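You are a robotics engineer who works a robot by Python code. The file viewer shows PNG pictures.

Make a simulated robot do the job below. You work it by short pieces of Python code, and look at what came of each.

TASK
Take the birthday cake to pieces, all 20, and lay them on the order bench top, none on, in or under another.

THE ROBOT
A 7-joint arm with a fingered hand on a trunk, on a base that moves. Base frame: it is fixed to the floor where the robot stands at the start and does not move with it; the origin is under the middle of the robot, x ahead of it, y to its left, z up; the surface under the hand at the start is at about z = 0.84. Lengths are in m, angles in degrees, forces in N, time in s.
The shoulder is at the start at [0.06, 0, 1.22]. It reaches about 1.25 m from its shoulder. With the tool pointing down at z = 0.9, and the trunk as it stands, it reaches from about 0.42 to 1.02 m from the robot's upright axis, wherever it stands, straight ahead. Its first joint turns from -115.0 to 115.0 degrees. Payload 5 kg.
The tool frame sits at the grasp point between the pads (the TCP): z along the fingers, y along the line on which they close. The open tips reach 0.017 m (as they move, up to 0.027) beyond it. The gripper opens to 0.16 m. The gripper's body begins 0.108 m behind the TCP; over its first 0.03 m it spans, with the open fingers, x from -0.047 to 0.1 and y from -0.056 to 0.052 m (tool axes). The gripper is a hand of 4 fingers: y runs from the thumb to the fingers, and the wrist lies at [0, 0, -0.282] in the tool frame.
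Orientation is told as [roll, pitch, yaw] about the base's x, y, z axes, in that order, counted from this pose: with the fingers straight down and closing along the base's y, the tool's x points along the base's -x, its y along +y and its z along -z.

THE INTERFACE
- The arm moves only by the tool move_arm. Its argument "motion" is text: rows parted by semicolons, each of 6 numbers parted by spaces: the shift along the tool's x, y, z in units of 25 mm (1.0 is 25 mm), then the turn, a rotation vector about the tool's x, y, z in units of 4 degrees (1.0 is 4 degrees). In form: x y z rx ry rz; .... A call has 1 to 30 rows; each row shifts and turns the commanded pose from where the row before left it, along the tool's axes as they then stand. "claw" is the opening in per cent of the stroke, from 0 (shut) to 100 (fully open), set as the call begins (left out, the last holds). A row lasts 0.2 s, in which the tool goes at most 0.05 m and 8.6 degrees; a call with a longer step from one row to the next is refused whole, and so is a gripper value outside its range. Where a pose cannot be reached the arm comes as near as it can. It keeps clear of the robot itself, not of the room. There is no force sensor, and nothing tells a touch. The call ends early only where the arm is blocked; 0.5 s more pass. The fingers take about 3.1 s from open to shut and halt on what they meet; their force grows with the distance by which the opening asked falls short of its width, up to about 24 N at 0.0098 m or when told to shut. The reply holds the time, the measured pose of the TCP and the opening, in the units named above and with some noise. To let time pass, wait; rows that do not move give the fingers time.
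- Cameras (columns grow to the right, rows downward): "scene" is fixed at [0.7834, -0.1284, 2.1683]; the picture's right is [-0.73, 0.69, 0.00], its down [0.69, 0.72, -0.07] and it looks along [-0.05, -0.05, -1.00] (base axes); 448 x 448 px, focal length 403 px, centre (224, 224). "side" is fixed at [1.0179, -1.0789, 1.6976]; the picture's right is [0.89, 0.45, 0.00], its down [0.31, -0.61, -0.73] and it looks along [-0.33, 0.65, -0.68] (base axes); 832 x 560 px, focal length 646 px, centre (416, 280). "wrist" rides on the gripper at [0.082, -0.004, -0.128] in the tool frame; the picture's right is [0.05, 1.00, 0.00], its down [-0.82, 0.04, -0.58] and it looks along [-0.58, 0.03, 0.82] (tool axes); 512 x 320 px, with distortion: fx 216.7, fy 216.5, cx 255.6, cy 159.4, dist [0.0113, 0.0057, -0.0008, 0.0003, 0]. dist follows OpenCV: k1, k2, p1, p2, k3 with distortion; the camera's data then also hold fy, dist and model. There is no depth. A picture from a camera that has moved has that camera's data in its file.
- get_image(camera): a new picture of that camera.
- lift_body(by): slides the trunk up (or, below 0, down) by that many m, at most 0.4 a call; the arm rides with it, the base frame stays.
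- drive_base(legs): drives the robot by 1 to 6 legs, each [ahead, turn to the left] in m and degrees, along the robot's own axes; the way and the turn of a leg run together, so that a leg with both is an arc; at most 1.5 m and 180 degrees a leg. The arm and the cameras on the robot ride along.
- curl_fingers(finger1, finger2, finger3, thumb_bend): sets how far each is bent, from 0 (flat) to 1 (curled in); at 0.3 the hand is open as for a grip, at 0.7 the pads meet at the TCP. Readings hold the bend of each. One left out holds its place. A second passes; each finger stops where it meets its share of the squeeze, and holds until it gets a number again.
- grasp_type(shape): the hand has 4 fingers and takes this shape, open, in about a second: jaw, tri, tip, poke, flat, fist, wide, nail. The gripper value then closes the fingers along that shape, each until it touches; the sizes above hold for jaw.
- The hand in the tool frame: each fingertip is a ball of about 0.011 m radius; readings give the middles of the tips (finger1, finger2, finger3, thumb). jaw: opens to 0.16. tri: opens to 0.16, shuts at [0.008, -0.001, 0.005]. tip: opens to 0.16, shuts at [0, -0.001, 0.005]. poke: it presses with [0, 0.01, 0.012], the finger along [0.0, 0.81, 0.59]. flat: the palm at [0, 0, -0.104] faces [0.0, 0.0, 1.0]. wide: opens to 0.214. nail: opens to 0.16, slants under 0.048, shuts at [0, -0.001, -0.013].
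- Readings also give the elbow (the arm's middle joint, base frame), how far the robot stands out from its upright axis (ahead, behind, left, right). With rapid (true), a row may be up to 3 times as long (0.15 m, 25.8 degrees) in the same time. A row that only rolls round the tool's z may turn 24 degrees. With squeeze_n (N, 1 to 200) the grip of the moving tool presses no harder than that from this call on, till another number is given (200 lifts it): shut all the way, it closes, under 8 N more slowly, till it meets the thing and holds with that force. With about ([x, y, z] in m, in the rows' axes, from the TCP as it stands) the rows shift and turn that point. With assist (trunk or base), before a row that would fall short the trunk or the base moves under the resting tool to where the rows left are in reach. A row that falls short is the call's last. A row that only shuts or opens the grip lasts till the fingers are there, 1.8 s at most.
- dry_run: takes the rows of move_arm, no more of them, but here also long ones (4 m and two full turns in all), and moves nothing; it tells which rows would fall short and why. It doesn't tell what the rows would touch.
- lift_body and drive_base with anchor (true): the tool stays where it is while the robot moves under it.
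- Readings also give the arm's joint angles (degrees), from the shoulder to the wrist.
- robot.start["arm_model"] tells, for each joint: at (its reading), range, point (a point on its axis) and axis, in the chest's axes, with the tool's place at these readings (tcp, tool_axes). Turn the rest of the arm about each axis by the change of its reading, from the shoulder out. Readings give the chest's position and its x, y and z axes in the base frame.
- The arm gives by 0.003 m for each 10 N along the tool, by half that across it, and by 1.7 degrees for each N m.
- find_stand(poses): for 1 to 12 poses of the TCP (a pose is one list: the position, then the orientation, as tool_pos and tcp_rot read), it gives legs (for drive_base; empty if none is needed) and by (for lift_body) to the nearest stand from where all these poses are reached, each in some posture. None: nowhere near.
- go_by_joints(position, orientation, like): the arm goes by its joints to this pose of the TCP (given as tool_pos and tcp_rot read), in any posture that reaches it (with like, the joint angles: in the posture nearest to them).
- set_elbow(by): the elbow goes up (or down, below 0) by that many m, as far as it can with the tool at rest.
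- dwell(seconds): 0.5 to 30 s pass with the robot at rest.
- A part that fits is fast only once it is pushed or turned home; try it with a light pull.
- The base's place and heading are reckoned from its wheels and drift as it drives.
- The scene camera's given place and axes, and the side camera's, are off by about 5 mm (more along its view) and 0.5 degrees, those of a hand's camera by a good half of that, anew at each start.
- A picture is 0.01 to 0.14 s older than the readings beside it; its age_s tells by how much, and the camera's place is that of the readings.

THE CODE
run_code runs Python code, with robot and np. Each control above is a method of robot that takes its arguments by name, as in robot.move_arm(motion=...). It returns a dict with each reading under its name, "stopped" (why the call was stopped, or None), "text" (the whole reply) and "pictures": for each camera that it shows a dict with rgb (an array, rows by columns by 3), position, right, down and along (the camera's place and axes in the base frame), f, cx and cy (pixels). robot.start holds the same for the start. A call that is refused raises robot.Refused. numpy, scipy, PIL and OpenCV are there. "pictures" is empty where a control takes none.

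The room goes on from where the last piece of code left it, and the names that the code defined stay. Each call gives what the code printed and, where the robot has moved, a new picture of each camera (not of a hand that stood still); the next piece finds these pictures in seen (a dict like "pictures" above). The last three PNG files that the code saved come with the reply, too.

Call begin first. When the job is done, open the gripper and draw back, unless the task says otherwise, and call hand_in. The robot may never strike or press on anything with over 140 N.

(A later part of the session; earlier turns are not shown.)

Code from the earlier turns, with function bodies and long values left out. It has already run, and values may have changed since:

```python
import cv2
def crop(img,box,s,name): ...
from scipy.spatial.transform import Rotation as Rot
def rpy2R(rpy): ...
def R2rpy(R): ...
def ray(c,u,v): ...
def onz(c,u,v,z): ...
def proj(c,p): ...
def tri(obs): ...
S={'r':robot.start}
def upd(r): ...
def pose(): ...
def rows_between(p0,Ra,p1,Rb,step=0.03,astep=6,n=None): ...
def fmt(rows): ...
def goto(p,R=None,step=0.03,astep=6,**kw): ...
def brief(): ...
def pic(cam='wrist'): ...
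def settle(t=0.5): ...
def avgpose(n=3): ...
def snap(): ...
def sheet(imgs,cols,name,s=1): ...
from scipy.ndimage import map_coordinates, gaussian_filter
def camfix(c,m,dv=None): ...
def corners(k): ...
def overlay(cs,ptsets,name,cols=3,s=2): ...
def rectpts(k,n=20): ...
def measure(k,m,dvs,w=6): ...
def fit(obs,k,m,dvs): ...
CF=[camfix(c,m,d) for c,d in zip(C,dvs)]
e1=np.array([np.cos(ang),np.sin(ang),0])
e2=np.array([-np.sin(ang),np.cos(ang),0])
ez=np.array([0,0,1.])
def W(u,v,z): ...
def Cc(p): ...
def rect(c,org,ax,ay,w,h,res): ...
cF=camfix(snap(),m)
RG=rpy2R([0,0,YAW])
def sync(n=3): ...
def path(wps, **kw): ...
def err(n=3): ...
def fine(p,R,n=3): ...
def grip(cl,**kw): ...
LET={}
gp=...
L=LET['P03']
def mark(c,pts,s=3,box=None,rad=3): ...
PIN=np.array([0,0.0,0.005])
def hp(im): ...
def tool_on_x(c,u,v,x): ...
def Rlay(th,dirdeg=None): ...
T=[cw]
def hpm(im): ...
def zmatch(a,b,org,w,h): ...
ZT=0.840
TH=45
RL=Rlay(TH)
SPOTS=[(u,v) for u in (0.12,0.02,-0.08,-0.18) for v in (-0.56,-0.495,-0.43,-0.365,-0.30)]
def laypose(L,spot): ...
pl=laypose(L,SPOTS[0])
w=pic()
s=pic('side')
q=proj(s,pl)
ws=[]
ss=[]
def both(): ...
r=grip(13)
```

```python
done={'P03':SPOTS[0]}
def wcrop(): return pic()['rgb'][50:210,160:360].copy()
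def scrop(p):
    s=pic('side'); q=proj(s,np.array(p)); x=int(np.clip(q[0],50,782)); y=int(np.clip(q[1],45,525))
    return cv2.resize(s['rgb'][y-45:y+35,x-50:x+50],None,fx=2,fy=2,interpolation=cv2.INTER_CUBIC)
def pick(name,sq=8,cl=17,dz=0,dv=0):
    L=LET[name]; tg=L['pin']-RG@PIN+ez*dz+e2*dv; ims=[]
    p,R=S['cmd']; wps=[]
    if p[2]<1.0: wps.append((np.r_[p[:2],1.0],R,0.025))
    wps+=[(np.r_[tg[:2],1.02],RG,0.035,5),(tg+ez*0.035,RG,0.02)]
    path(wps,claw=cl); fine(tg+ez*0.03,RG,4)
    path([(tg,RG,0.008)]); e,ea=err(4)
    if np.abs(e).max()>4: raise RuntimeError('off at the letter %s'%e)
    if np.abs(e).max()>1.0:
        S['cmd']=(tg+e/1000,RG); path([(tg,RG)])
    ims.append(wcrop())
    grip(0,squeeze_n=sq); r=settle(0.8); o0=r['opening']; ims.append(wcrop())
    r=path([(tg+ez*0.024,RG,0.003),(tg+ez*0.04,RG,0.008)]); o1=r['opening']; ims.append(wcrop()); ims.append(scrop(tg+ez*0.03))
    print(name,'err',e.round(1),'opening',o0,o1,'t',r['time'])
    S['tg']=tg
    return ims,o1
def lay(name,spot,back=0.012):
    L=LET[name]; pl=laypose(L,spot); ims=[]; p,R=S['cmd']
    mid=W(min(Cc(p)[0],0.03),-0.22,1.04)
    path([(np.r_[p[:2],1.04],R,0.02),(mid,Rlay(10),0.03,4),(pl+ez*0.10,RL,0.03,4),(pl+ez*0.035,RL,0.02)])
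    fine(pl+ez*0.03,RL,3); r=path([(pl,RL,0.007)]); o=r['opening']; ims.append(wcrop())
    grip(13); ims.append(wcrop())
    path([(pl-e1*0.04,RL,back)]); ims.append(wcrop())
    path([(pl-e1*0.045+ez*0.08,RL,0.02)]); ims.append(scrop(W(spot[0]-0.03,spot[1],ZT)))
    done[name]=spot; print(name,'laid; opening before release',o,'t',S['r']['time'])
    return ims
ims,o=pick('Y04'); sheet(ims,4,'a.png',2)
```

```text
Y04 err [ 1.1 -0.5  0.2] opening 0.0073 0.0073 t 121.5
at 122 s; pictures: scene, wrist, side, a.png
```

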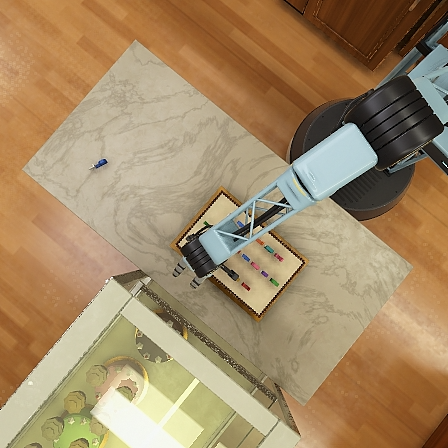

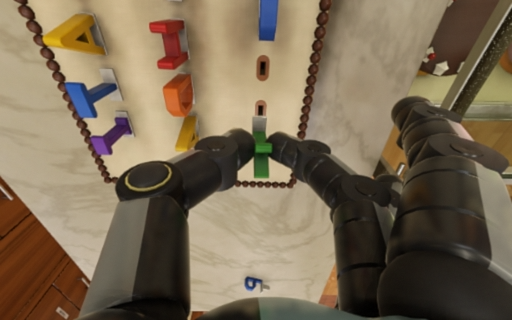

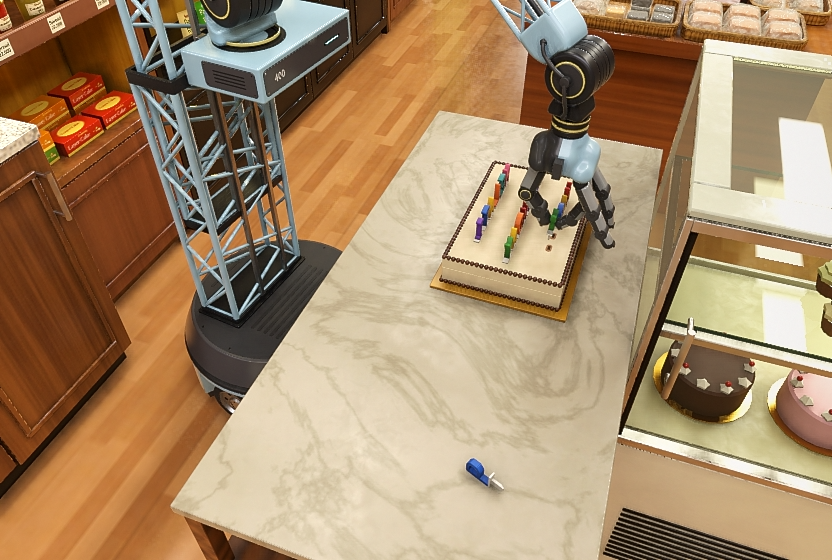

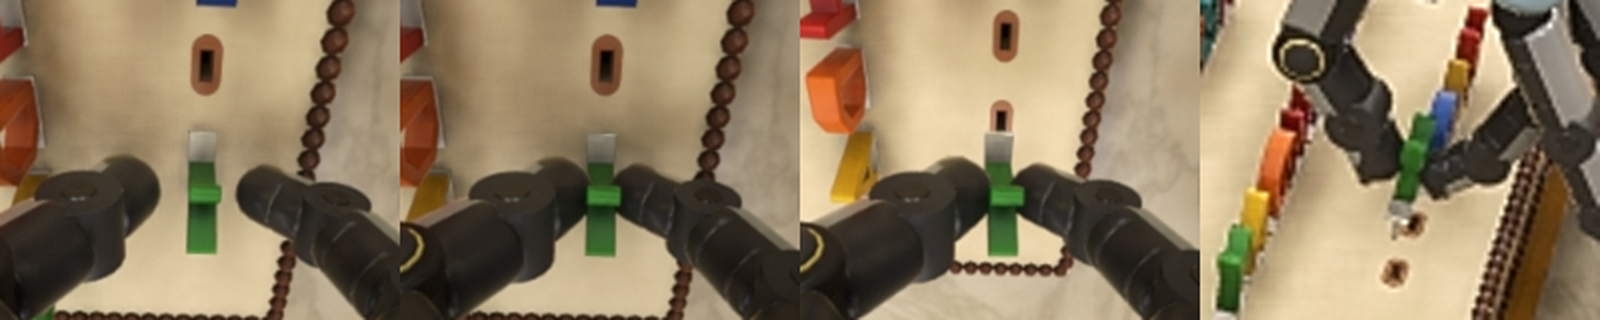

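```python
SPOTS=[(0.12,v) for v in (-0.46,-0.38,-0.30)]+[(u,v) for u in (0.02,-0.08,-0.18) for v in (-0.62,-0.54,-0.46,-0.38,-0.30)]
print(len(SPOTS))
ims=lay('Y04',SPOTS.pop(0),back=0.02); sheet(ims,4,'a.png',2); brief()
```

```text
18
Y04 laid; opening before release 0.0076 t 133.9
t 133.9 pos [0.831, -0.5264, 0.9601] rot [45.2, 0.1, -84.7] open 0.021 q [66.6, 63.6, 39.1, 79.6, 12.3, 17.5, -71.2] chest [-0.0006, -0.001, 1.2199]
at 134 s; pictures: scene, wrist, side, a.png
```

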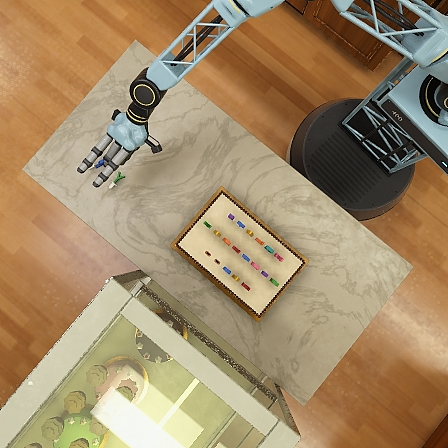

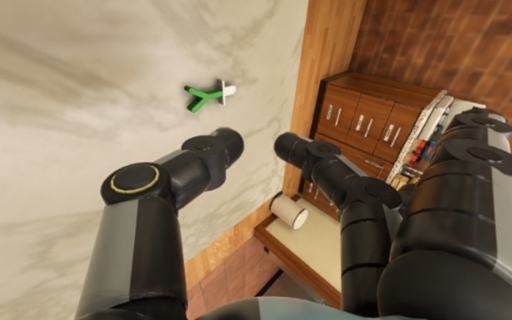

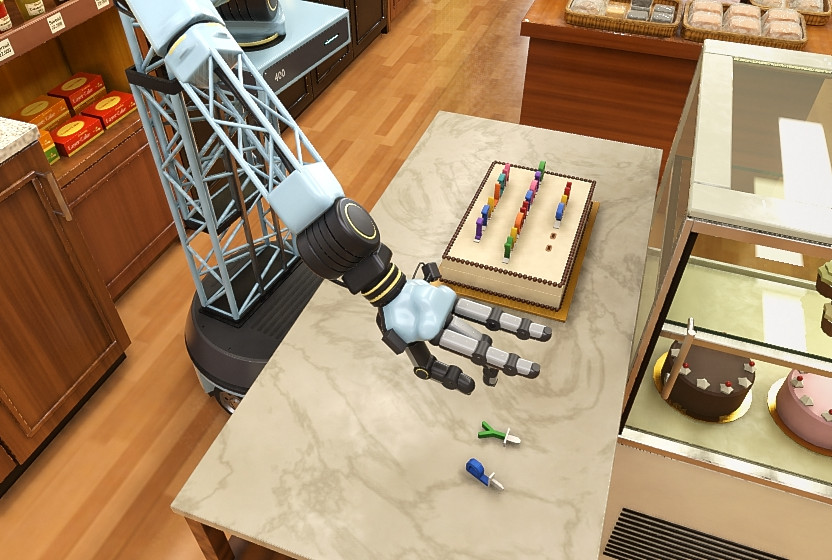

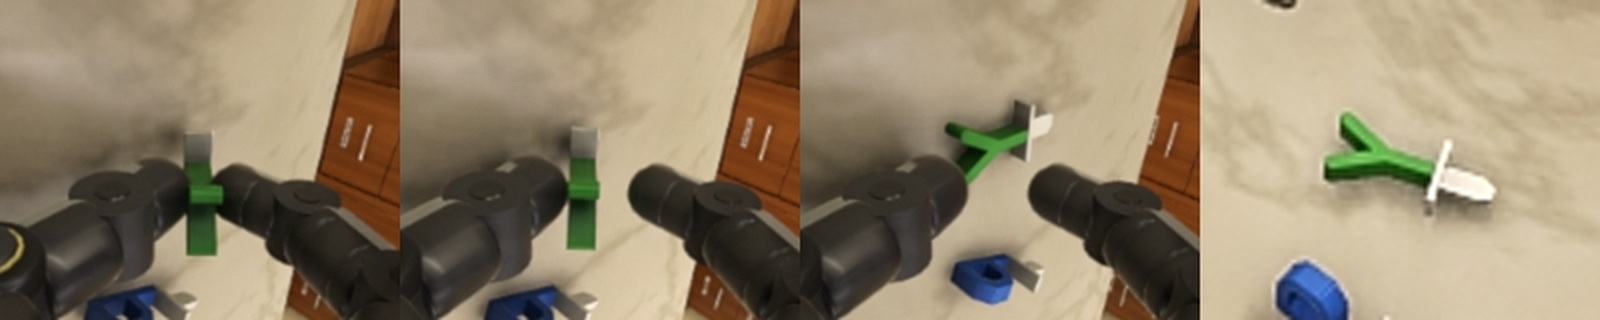

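```python
ims,o=pick('P02')
assert o>0.0015
ims+=lay('P02',SPOTS.pop(0),back=0.02); brief()
i2,o=pick('A01'); sheet(ims+i2,4,'a.png',2)
```

```text
P02 err [ 1.9 -0.5  1. ] opening 0.0046 0.004 t 149.7
P02 laid; opening before release 0.0028 t 162.6
t 162.6 pos [0.8205, -0.4477, 0.9643] rot [45.1, -0.1, -84.6] open 0.0218 q [66.3, 58.8, 40.3, 91.6, 17.7, 8.8, -73.7] chest [-0.0002, 0.0, 1.2189]
A01 err [-1.7  1.7 -0.6] opening 0.0092 0.0092 t 178.0
at 178 s; pictures: scene, wrist, side, a.png
```

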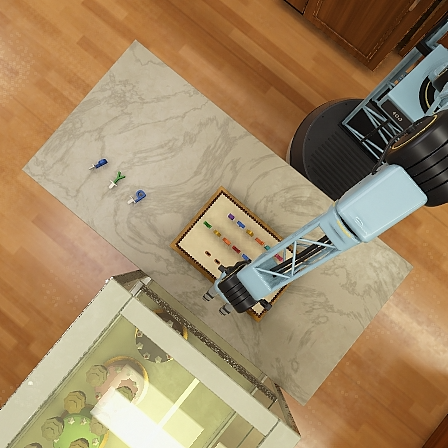

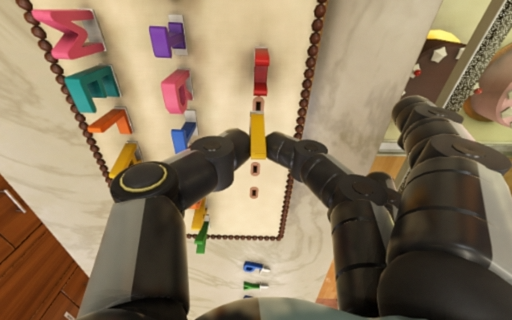

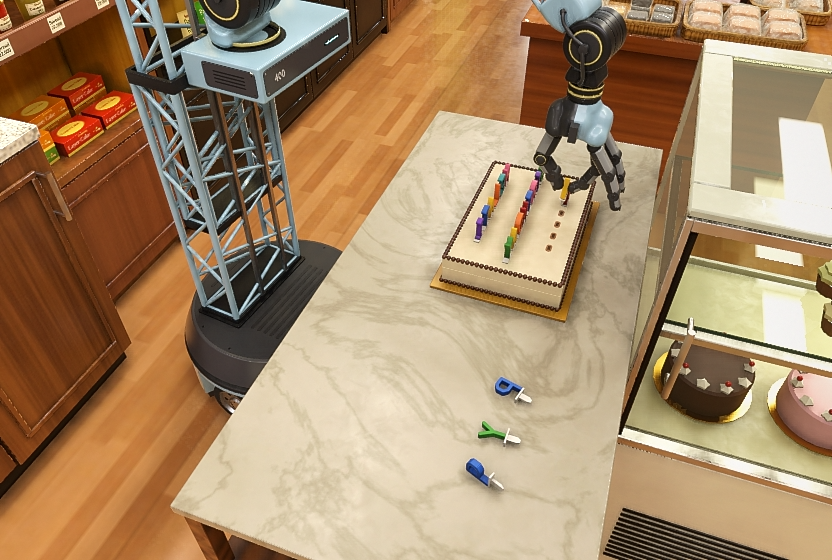

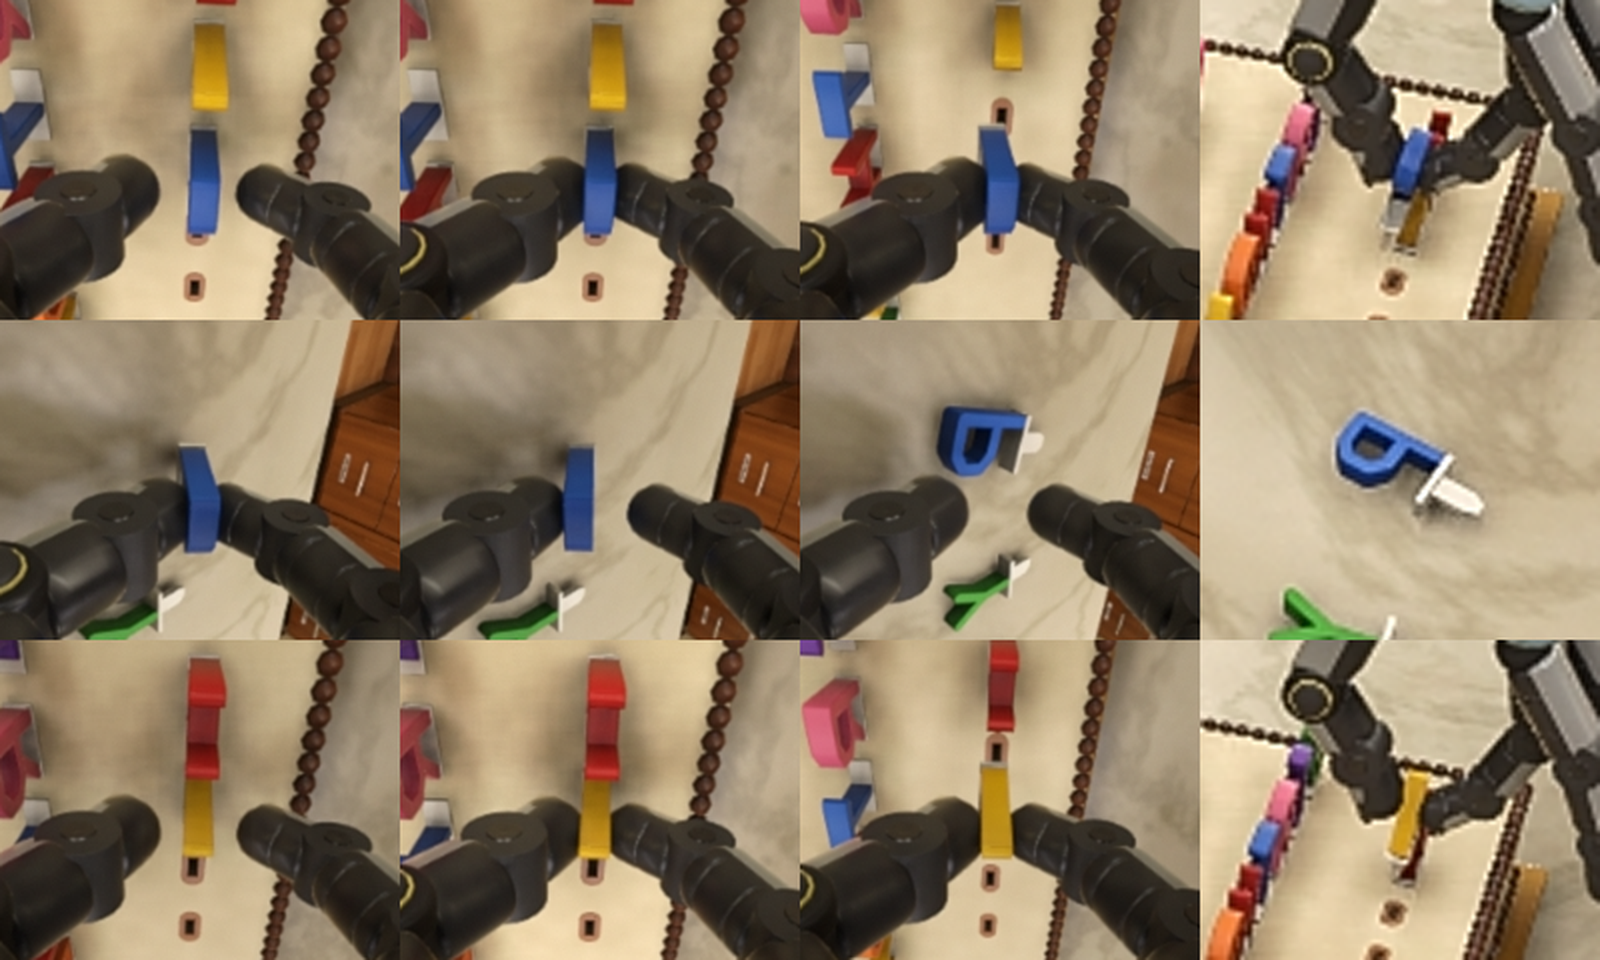

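```python
def mkrows(wps):
    p0,Ra=S['cmd']; rows=[]
    for w in wps:
        p,R=np.array(w[0],float),w[1]; st=w[2] if len(w)>2 else 0.03; ast=w[3] if len(w)>3 else 6
        rows+=rows_between(p0,Ra,p,R,st,ast); p0,Ra=p,R
    return rows,p0,Ra
def path(wps,**kw):
    rows,p0,Ra=mkrows(wps)
    for i in range(0,len(rows),30):
        r=upd(robot.move_arm(motion=fmt(rows[i:i+30]),**kw))
        if r.get('stopped') or 'short' in r['text']:
            print(r['text']); sync(); raise RuntimeError('stopped: '+str(r['stopped']))
    S['cmd']=(p0,Ra)
    d=np.linalg.norm(np.array(r['tool_pos'])-p0); da=np.degrees(Rot.from_matrix(rpy2R(r['tcp_rot'])@Ra.T).magnitude())
    if d>0.012 or da>3:
        print(r['text']); sync(); raise RuntimeError('off by %.4f m %.1f deg'%(d,da))
    return r
p,R=S['cmd']
for spot in [SPOTS[0],(0.02,-0.62),(-0.08,-0.30),(-0.18,-0.30),(-0.18,-0.62)]:
    pl=laypose(LET['A01'],spot)
    rows,_,_=mkrows([(np.r_[p[:2],1.04],R,0.05),(W(0.03,-0.22,1.04),Rlay(10),0.05,8),(pl+ez*0.10,RL,0.05,8),(pl,RL,0.05),(pl-e1*0.045,RL,0.05)])
    print(spot,robot.dry_run(motion=fmt(rows))['text'])
```

```text
(0.12, -0.3) every row is in reach
fingertips at the last pose, as now bent (base frame): [[0.882, -0.333, 0.947], [0.828, -0.369, 0.887], [0.889, -0.393, 0.949], [0.805, -0.371, 0.869]]
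(0.02, -0.62) every row is in reach
fingertips at the last pose, as now bent (base frame): [[0.813, -0.661, 0.947], [0.76, -0.696, 0.887], [0.821, -0.721, 0.948], [0.737, -0.699, 0.868]]
(-0.08, -0.3) every row is in reach
fingertips at the last pose, as now bent (base frame): [[0.683, -0.353, 0.947], [0.629, -0.388, 0.887], [0.69, -0.412, 0.948], [0.606, -0.39, 0.868]]
(-0.18, -0.3) every row is in reach
fingertips at the last pose, as now bent (base frame): [[0.583, -0.362, 0.947], [0.529, -0.398, 0.886], [0.59, -0.422, 0.948], [0.507, -0.4, 0.868]]
(-0.18, -0.62) every row is in reach
fingertips at the last pose, as now bent (base frame): [[0.615, -0.681, 0.947], [0.561, -0.716, 0.886], [0.622, -0.741, 0.948], [0.538, -0.719, 0.868]]
at 178 s; pictures: scene, wrist, side
```

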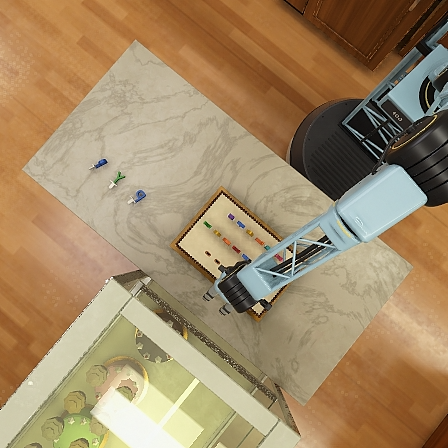

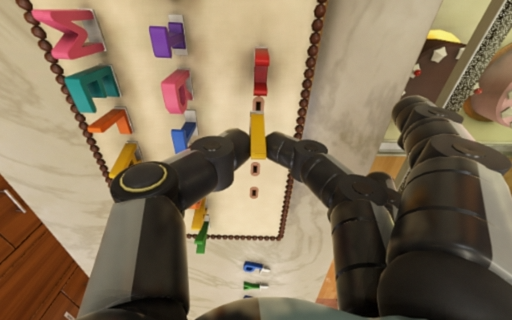

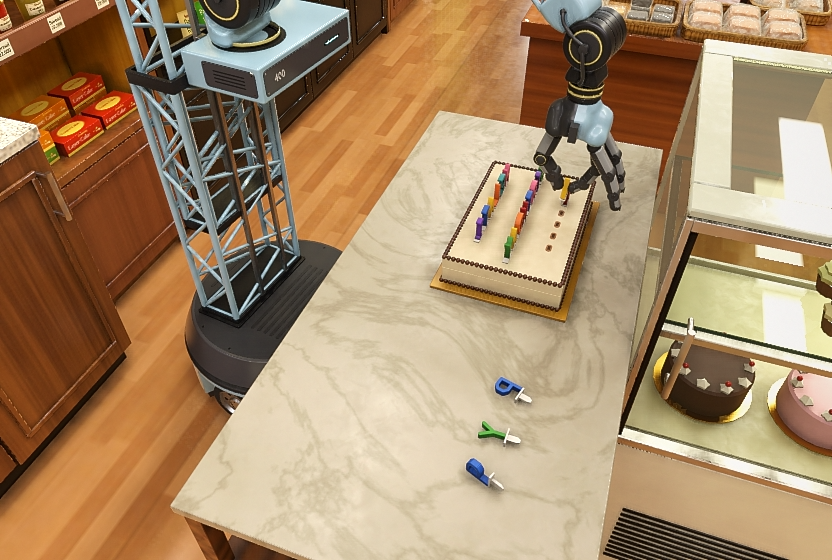

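```python
ims=lay('A01',SPOTS.pop(0),back=0.02); brief()
i2,o=pick('H00'); sheet(ims+i2,4,'a.png',2); brief()
```

```text
A01 laid; opening before release 0.0092 t 190.8
t 190.8 pos [0.812, -0.3707, 0.9636] rot [44.9, 0.2, -84.4] open 0.022 q [65.5, 56.5, 42.7, 100.7, 14.4, 1.1, -68.0] chest [-0.0007, 0.0005, 1.2196]
H00 err [-0.5 -0.5  0.9] opening 0.0076 0.0076 t 205.8
t 205.8 pos [0.8029, 0.0083, 0.9812] rot [0.1, 0.0, -84.6] open 0.0076 q [1.2, 44.1, 2.7, 89.3, -2.5, 46.6, -2.9] chest [-0.0006, 0.0008, 1.2196]
at 206 s; pictures: scene, wrist, side, a.png
```

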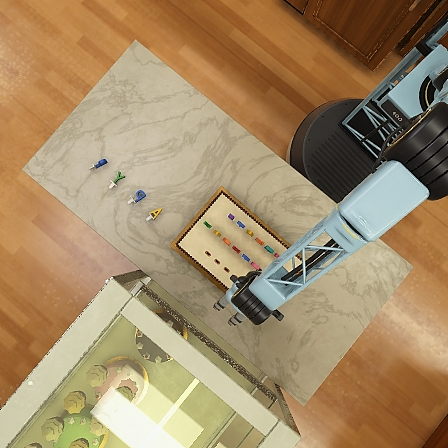

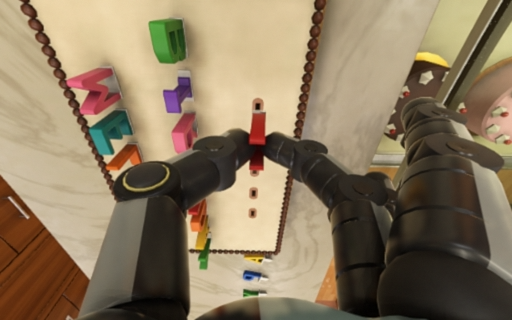

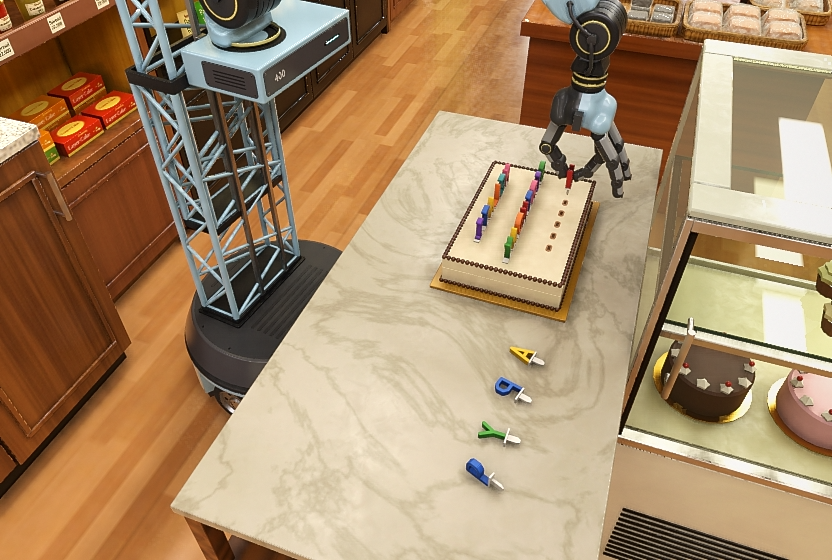

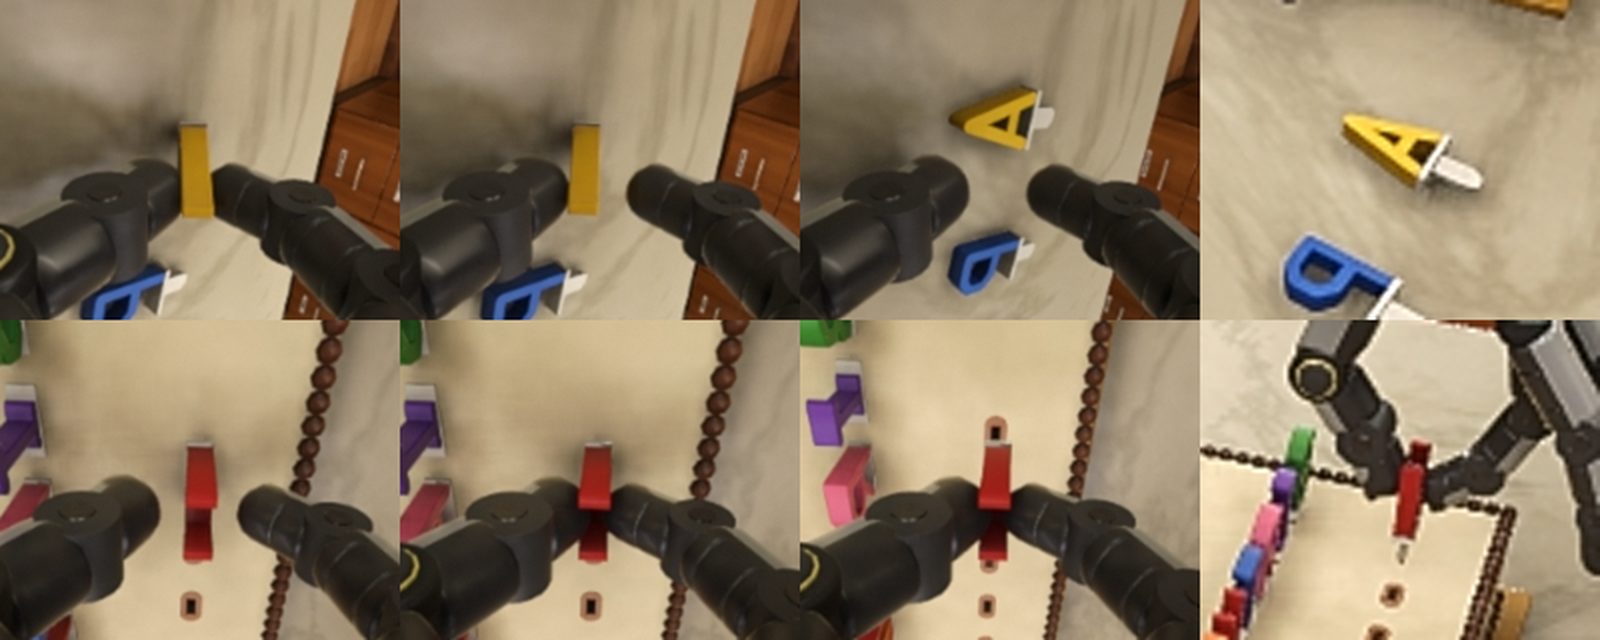

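```python
def job(names):
    ims=[]
    try:
        for n in names:
            i1,o=pick(n); ims+=i1
            if o<0.0015: print('thin opening, look first',n); break
            ims+=lay(n,SPOTS.pop(0),back=0.02); brief()
    finally:
        if ims: sheet(ims,4 if len(ims)<=16 else 8,'a.png',2 if len(ims)<=16 else 1.2)
i0=lay('H00',SPOTS.pop(0),back=0.02); sheet(i0,4,'b.png',2)
job(['Y17','A16'])
```

```text
H00 laid; opening before release 0.0057 t 220.6
Y17 err [-1.   0.5  0.7] opening 0.0073 0.0072 t 236.1
Y17 laid; opening before release 0.0074 t 248.5
t 248.5 pos [0.738, -0.6152, 0.9601] rot [44.9, -0.2, -84.8] open 0.0223 q [76.3, 64.1, 40.3, 78.9, 12.7, 24.0, -78.5] chest [-0.0001, -0.0003, 1.2187]
A16 err [-1.2  0.2  0.8] opening 0.0049 0.0049 t 263.8
A16 laid; opening before release 0.0038 t 276.0
t 276.0 pos [0.73, -0.5363, 0.9592] rot [44.9, 0.0, -84.5] open 0.0199 q [78.1, 60.5, 43.5, 91.8, 13.0, 14.8, -77.9] chest [0.0013, -0.0008, 1.2194]
at 276 s; pictures: scene, wrist, side, b.png, a.png
```

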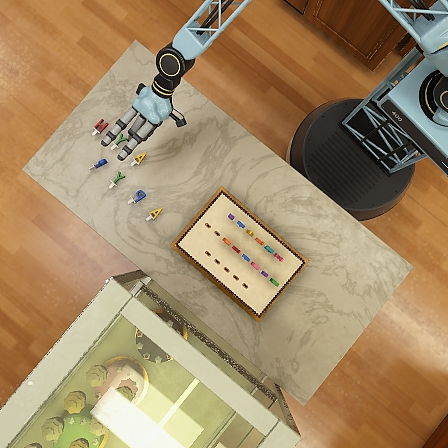

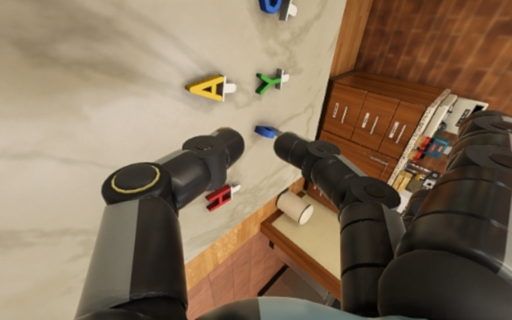

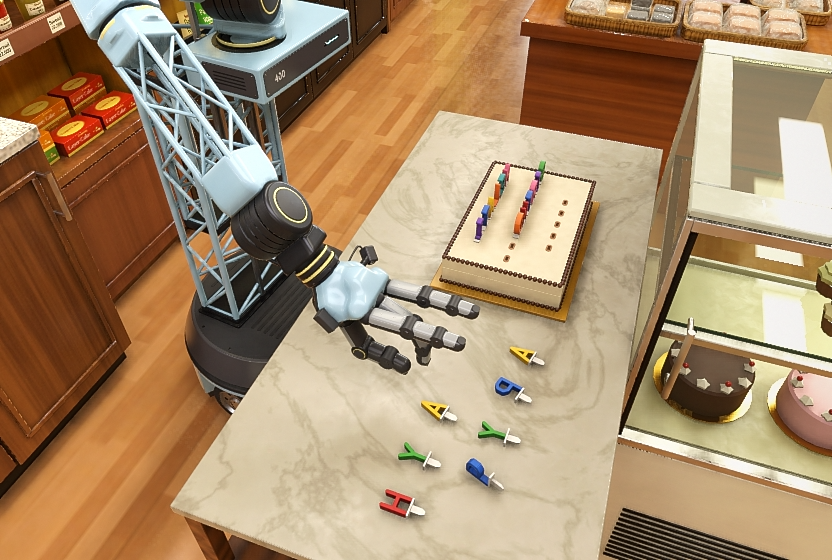

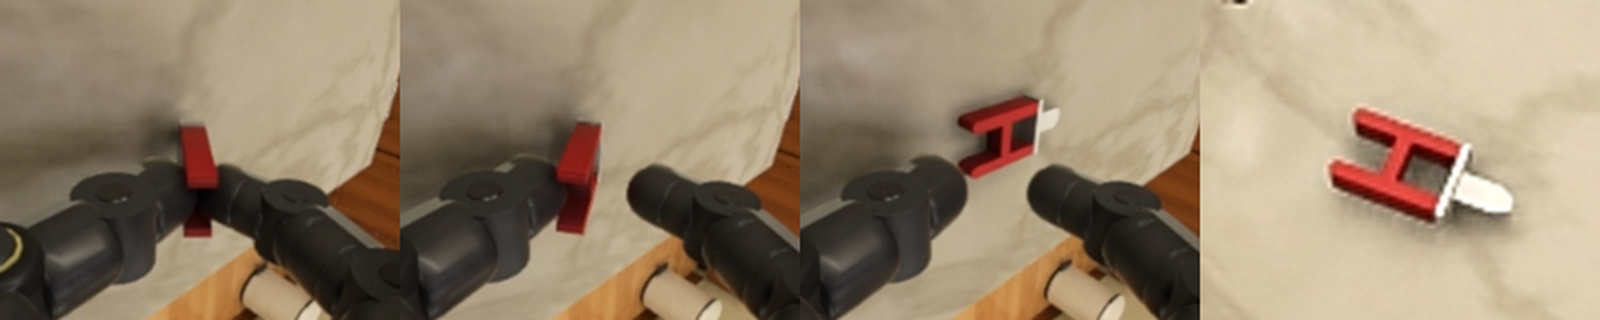

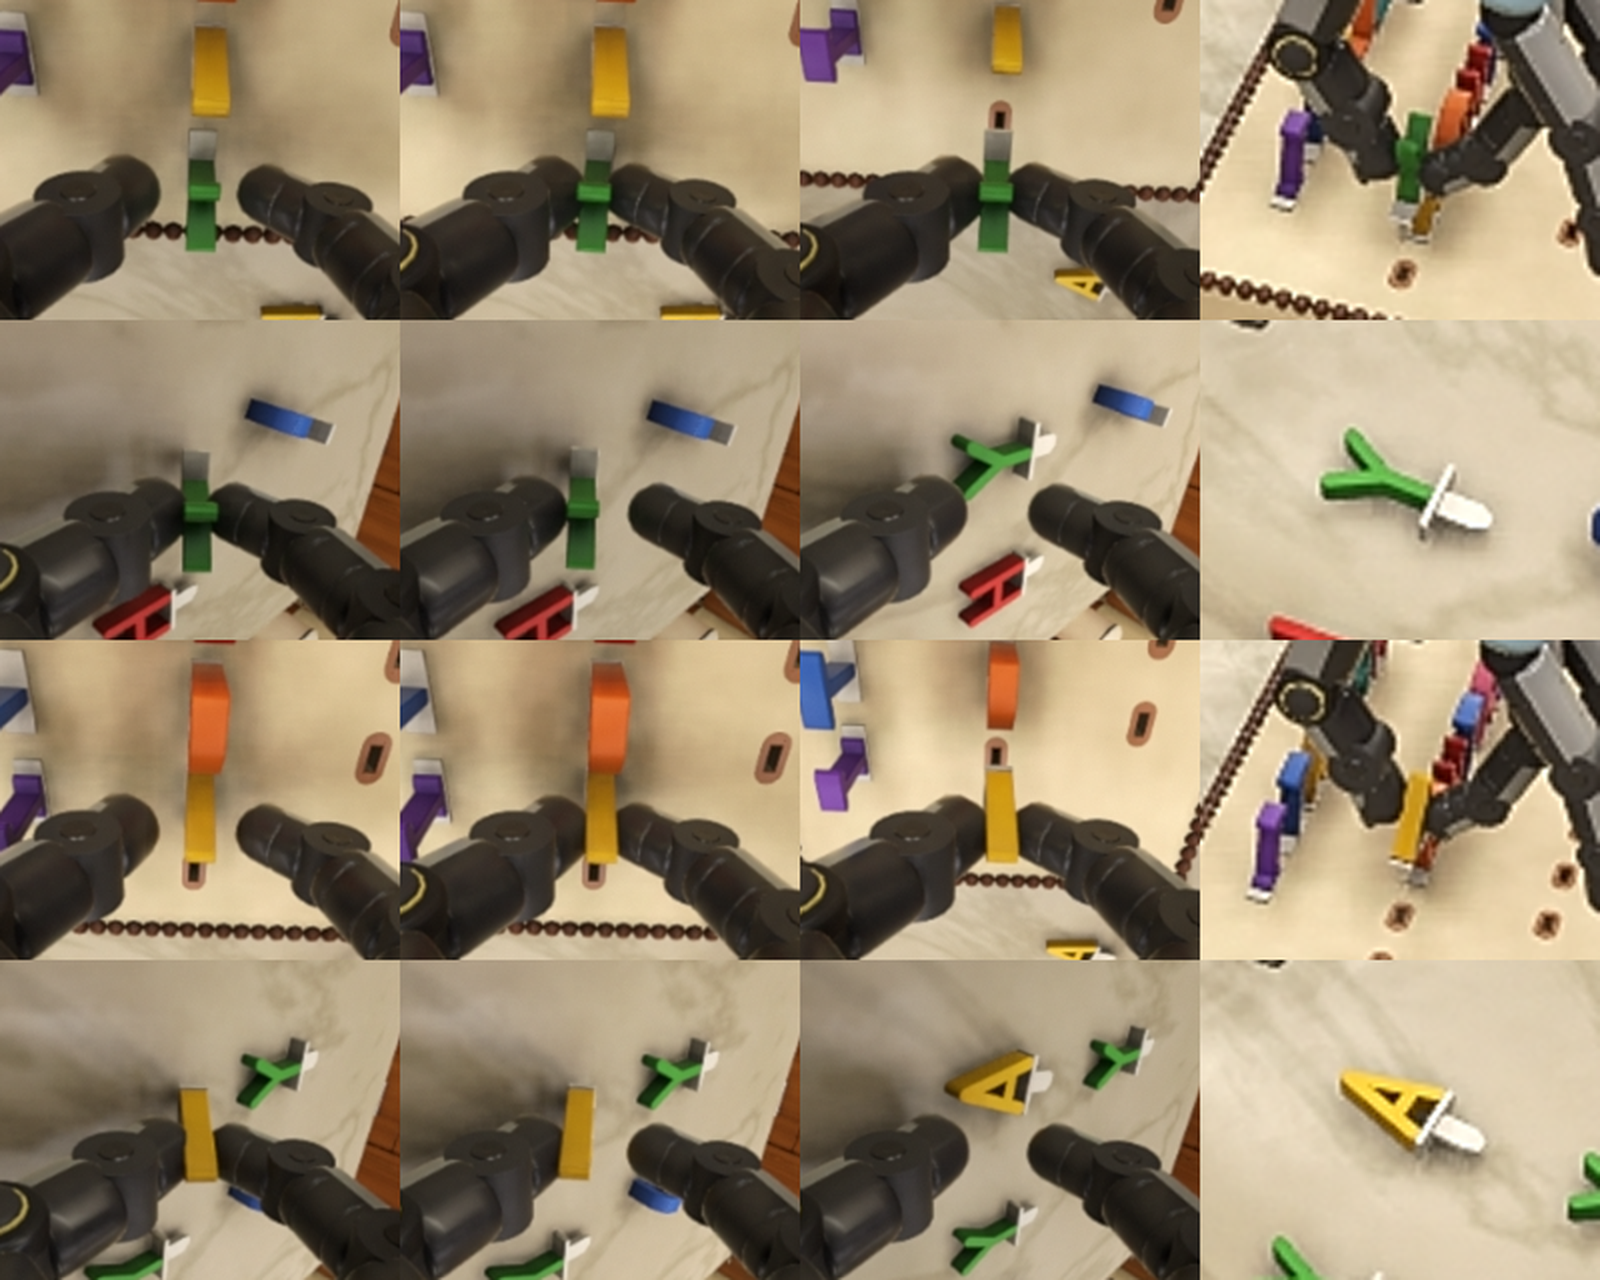

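```python
gp['D']=(0.001,0.940); L=LET['D15']; L['pin']=W(L['u'],L['v']+0.001,0.940)
ims,o=pick('D15'); sheet(ims,4,'a.png',2); print(S['r']['fingertips'])
```

```text
D15 err [-0.2  0.9 -2.3] opening 0.0037 0.0037 t 291.6
[[0.0294, 0.1103, -0.0036], [-0.0001, 0.0113, 0.0056], [-0.03, 0.1066, -0.0024], [-0.0006, -0.014, 0.0043]]
at 292 s; pictures: scene, wrist, side, a.png
```

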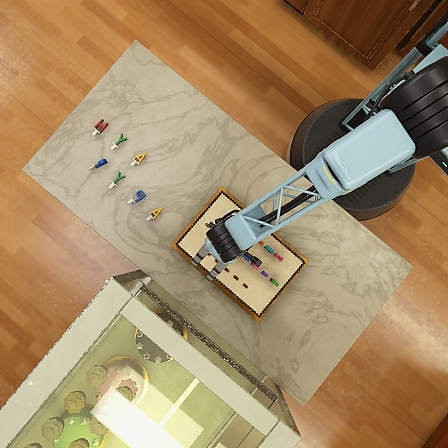

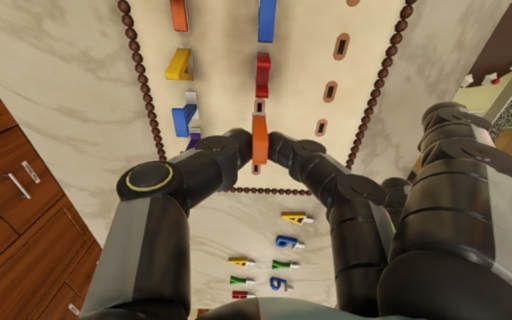

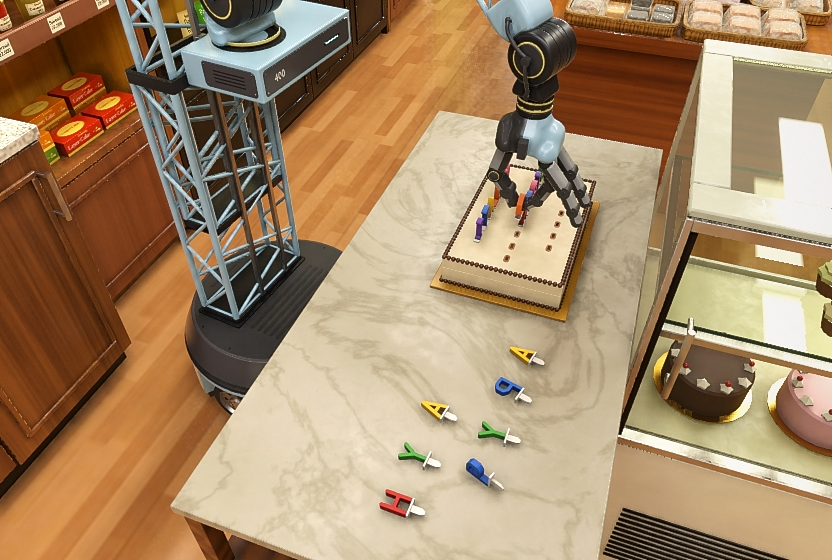

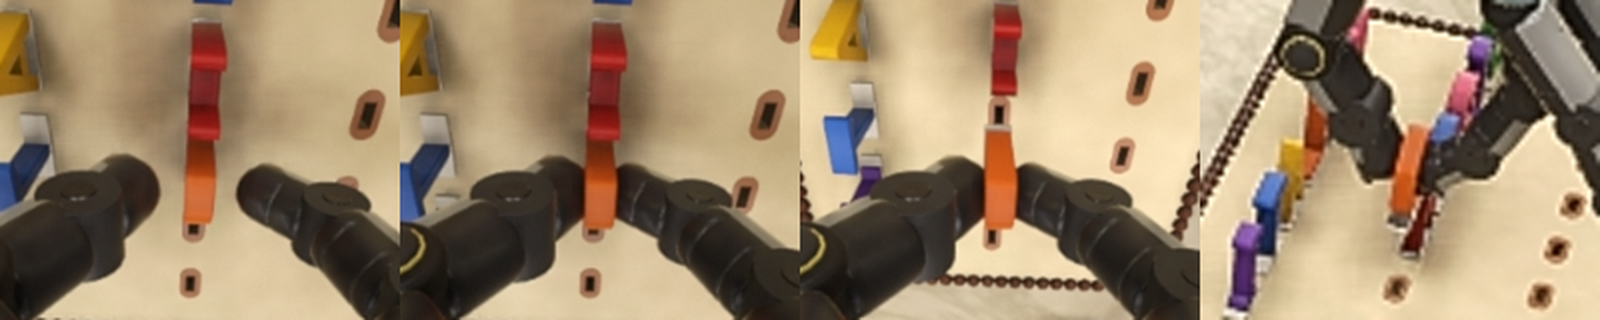

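```python
i0=lay('D15',SPOTS.pop(0),back=0.02); brief()
job(['H14'])
i1,o=pick('T13'); sheet(i0+i1,4,'b.png',2)
```

```text
D15 laid; opening before release 0.0031 t 303.8
t 303.8 pos [0.7184, -0.458, 0.965] rot [45.1, 0.0, -84.6] open 0.0202 q [79.3, 57.5, 46.3, 103.1, 17.1, 6.0, -80.2] chest [0.0001, 0.0004, 1.2206]
H14 err [ 0.1 -0.9 -1.6] opening 0.0047 0.0019 t 319.1
H14 laid; opening before release 0.0008 t 331.4
t 331.4 pos [0.7098, -0.3801, 0.9645] rot [44.8, -0.4, -84.5] open 0.0197 q [78.0, 54.5, 48.0, 112.7, -3.7, -2.6, -56.2] chest [0.0, -0.0008, 1.2203]
T13 err [-0.9 -0.2 -0.9] opening 0.0126 0.0119 t 349.6
at 350 s; pictures: scene, wrist, side, a.png, b.png
```

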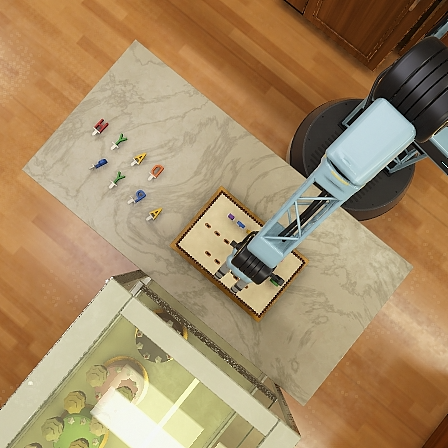

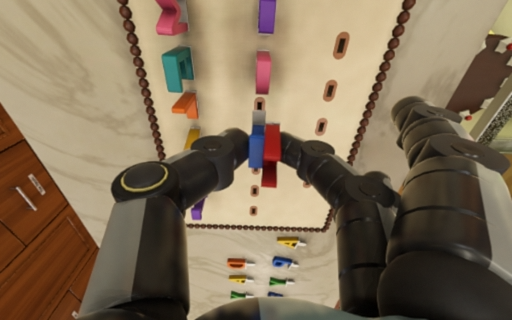

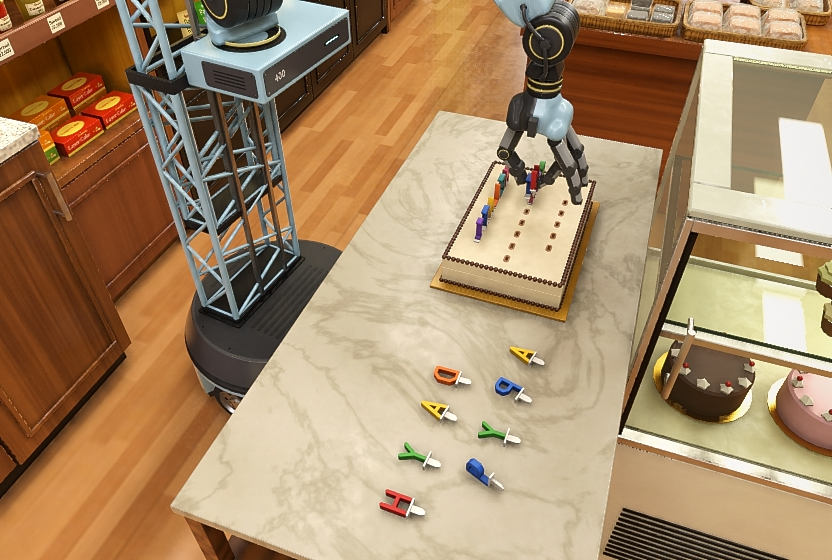

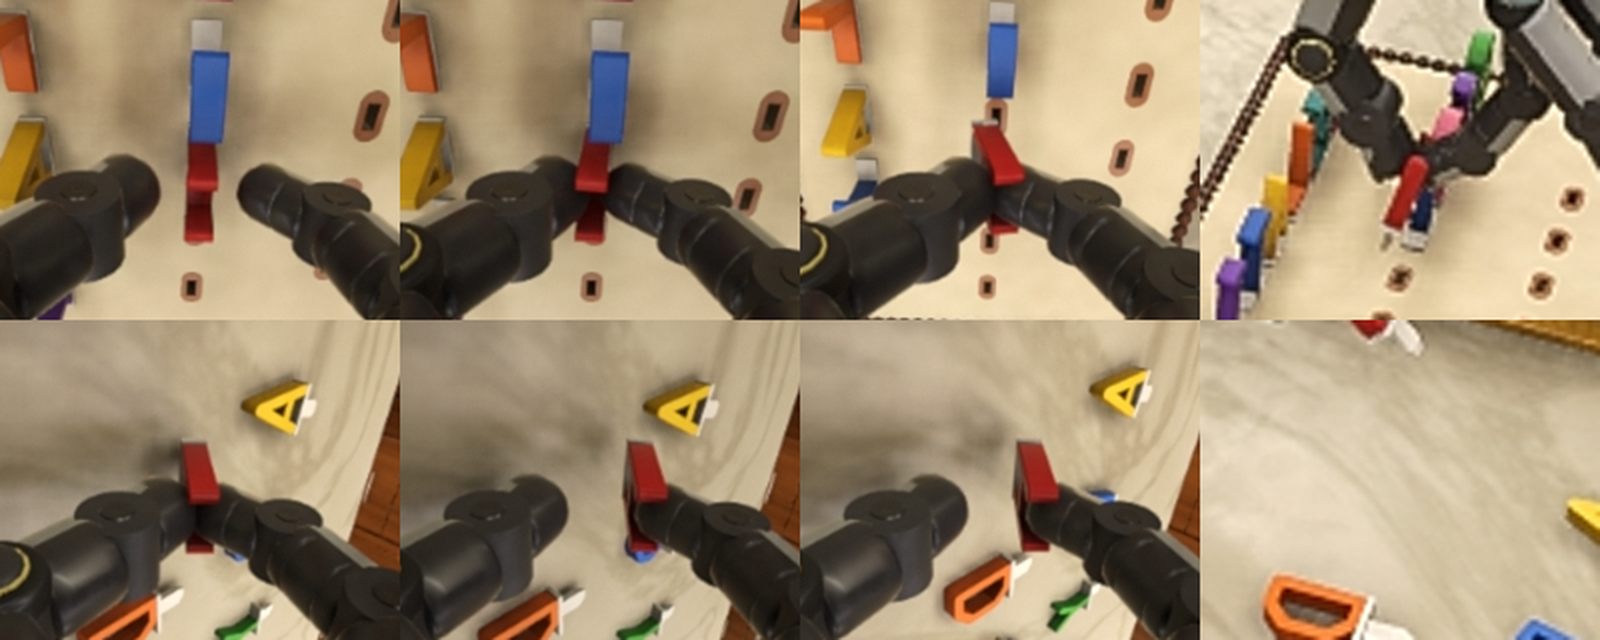

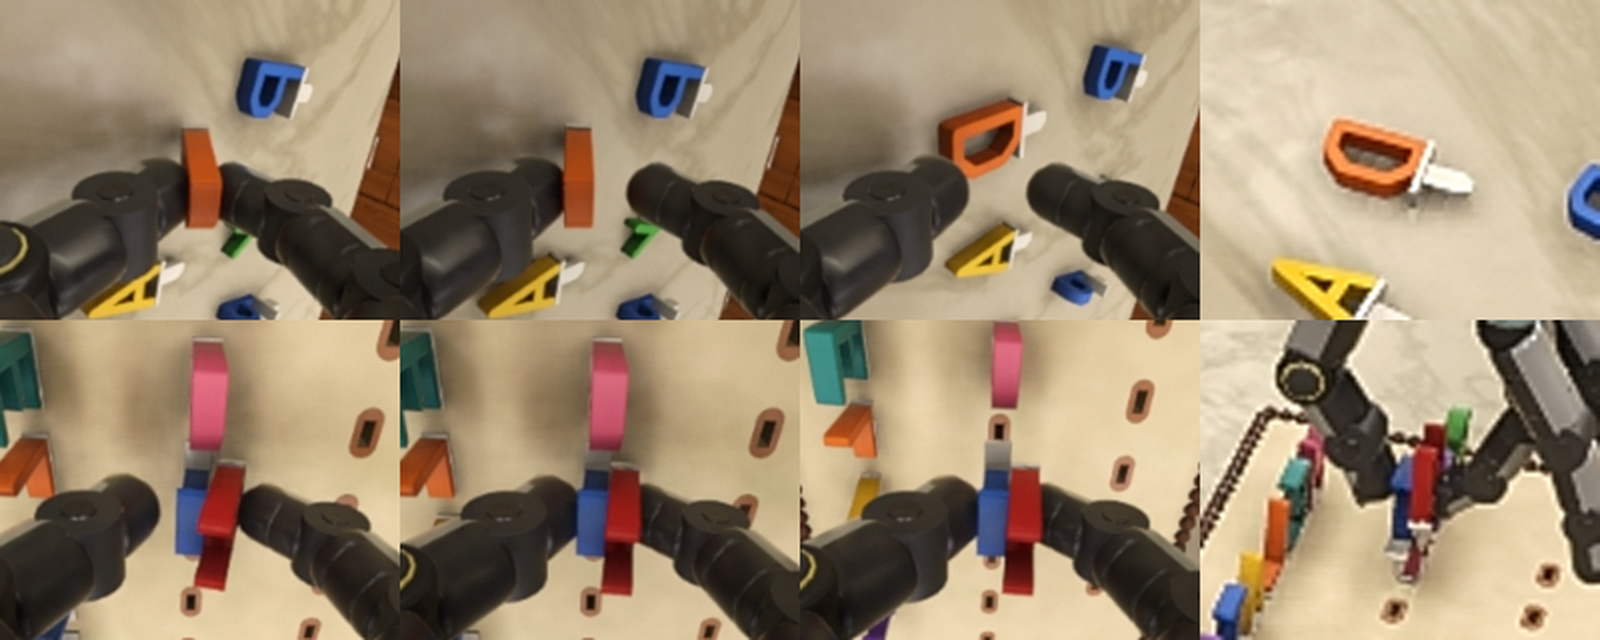

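```python
del done['H14']; SPOTS.insert(0,(0.02,-0.30))
p,R=S['cmd']
r=path([(np.r_[p[:2],1.02],R,0.008)]); print(r['opening'])
r=path([(W(0.0,-0.24,1.02),R,0.012),(W(-0.10,-0.32,0.95),R,0.012)]); print(r['opening'],r['fingertips'])
s=pic('side'); q=proj(s,S['cmd'][0]); w=pic()
crop(s['rgb'],(int(q[0])-50,int(q[1])-45,int(q[0])+50,int(q[1])+45),9,'b.png'); crop(w['rgb'],(180,80,340,220),6,'a.png')
```

```text
0.0114
0.0113 [[0.0302, 0.0952, 0.004], [0.0001, 0.0171, 0.0062], [-0.0299, 0.0948, 0.0048], [0.0, -0.0173, 0.0044]]
at 362 s; pictures: scene, wrist, side, b.png, a.png
```

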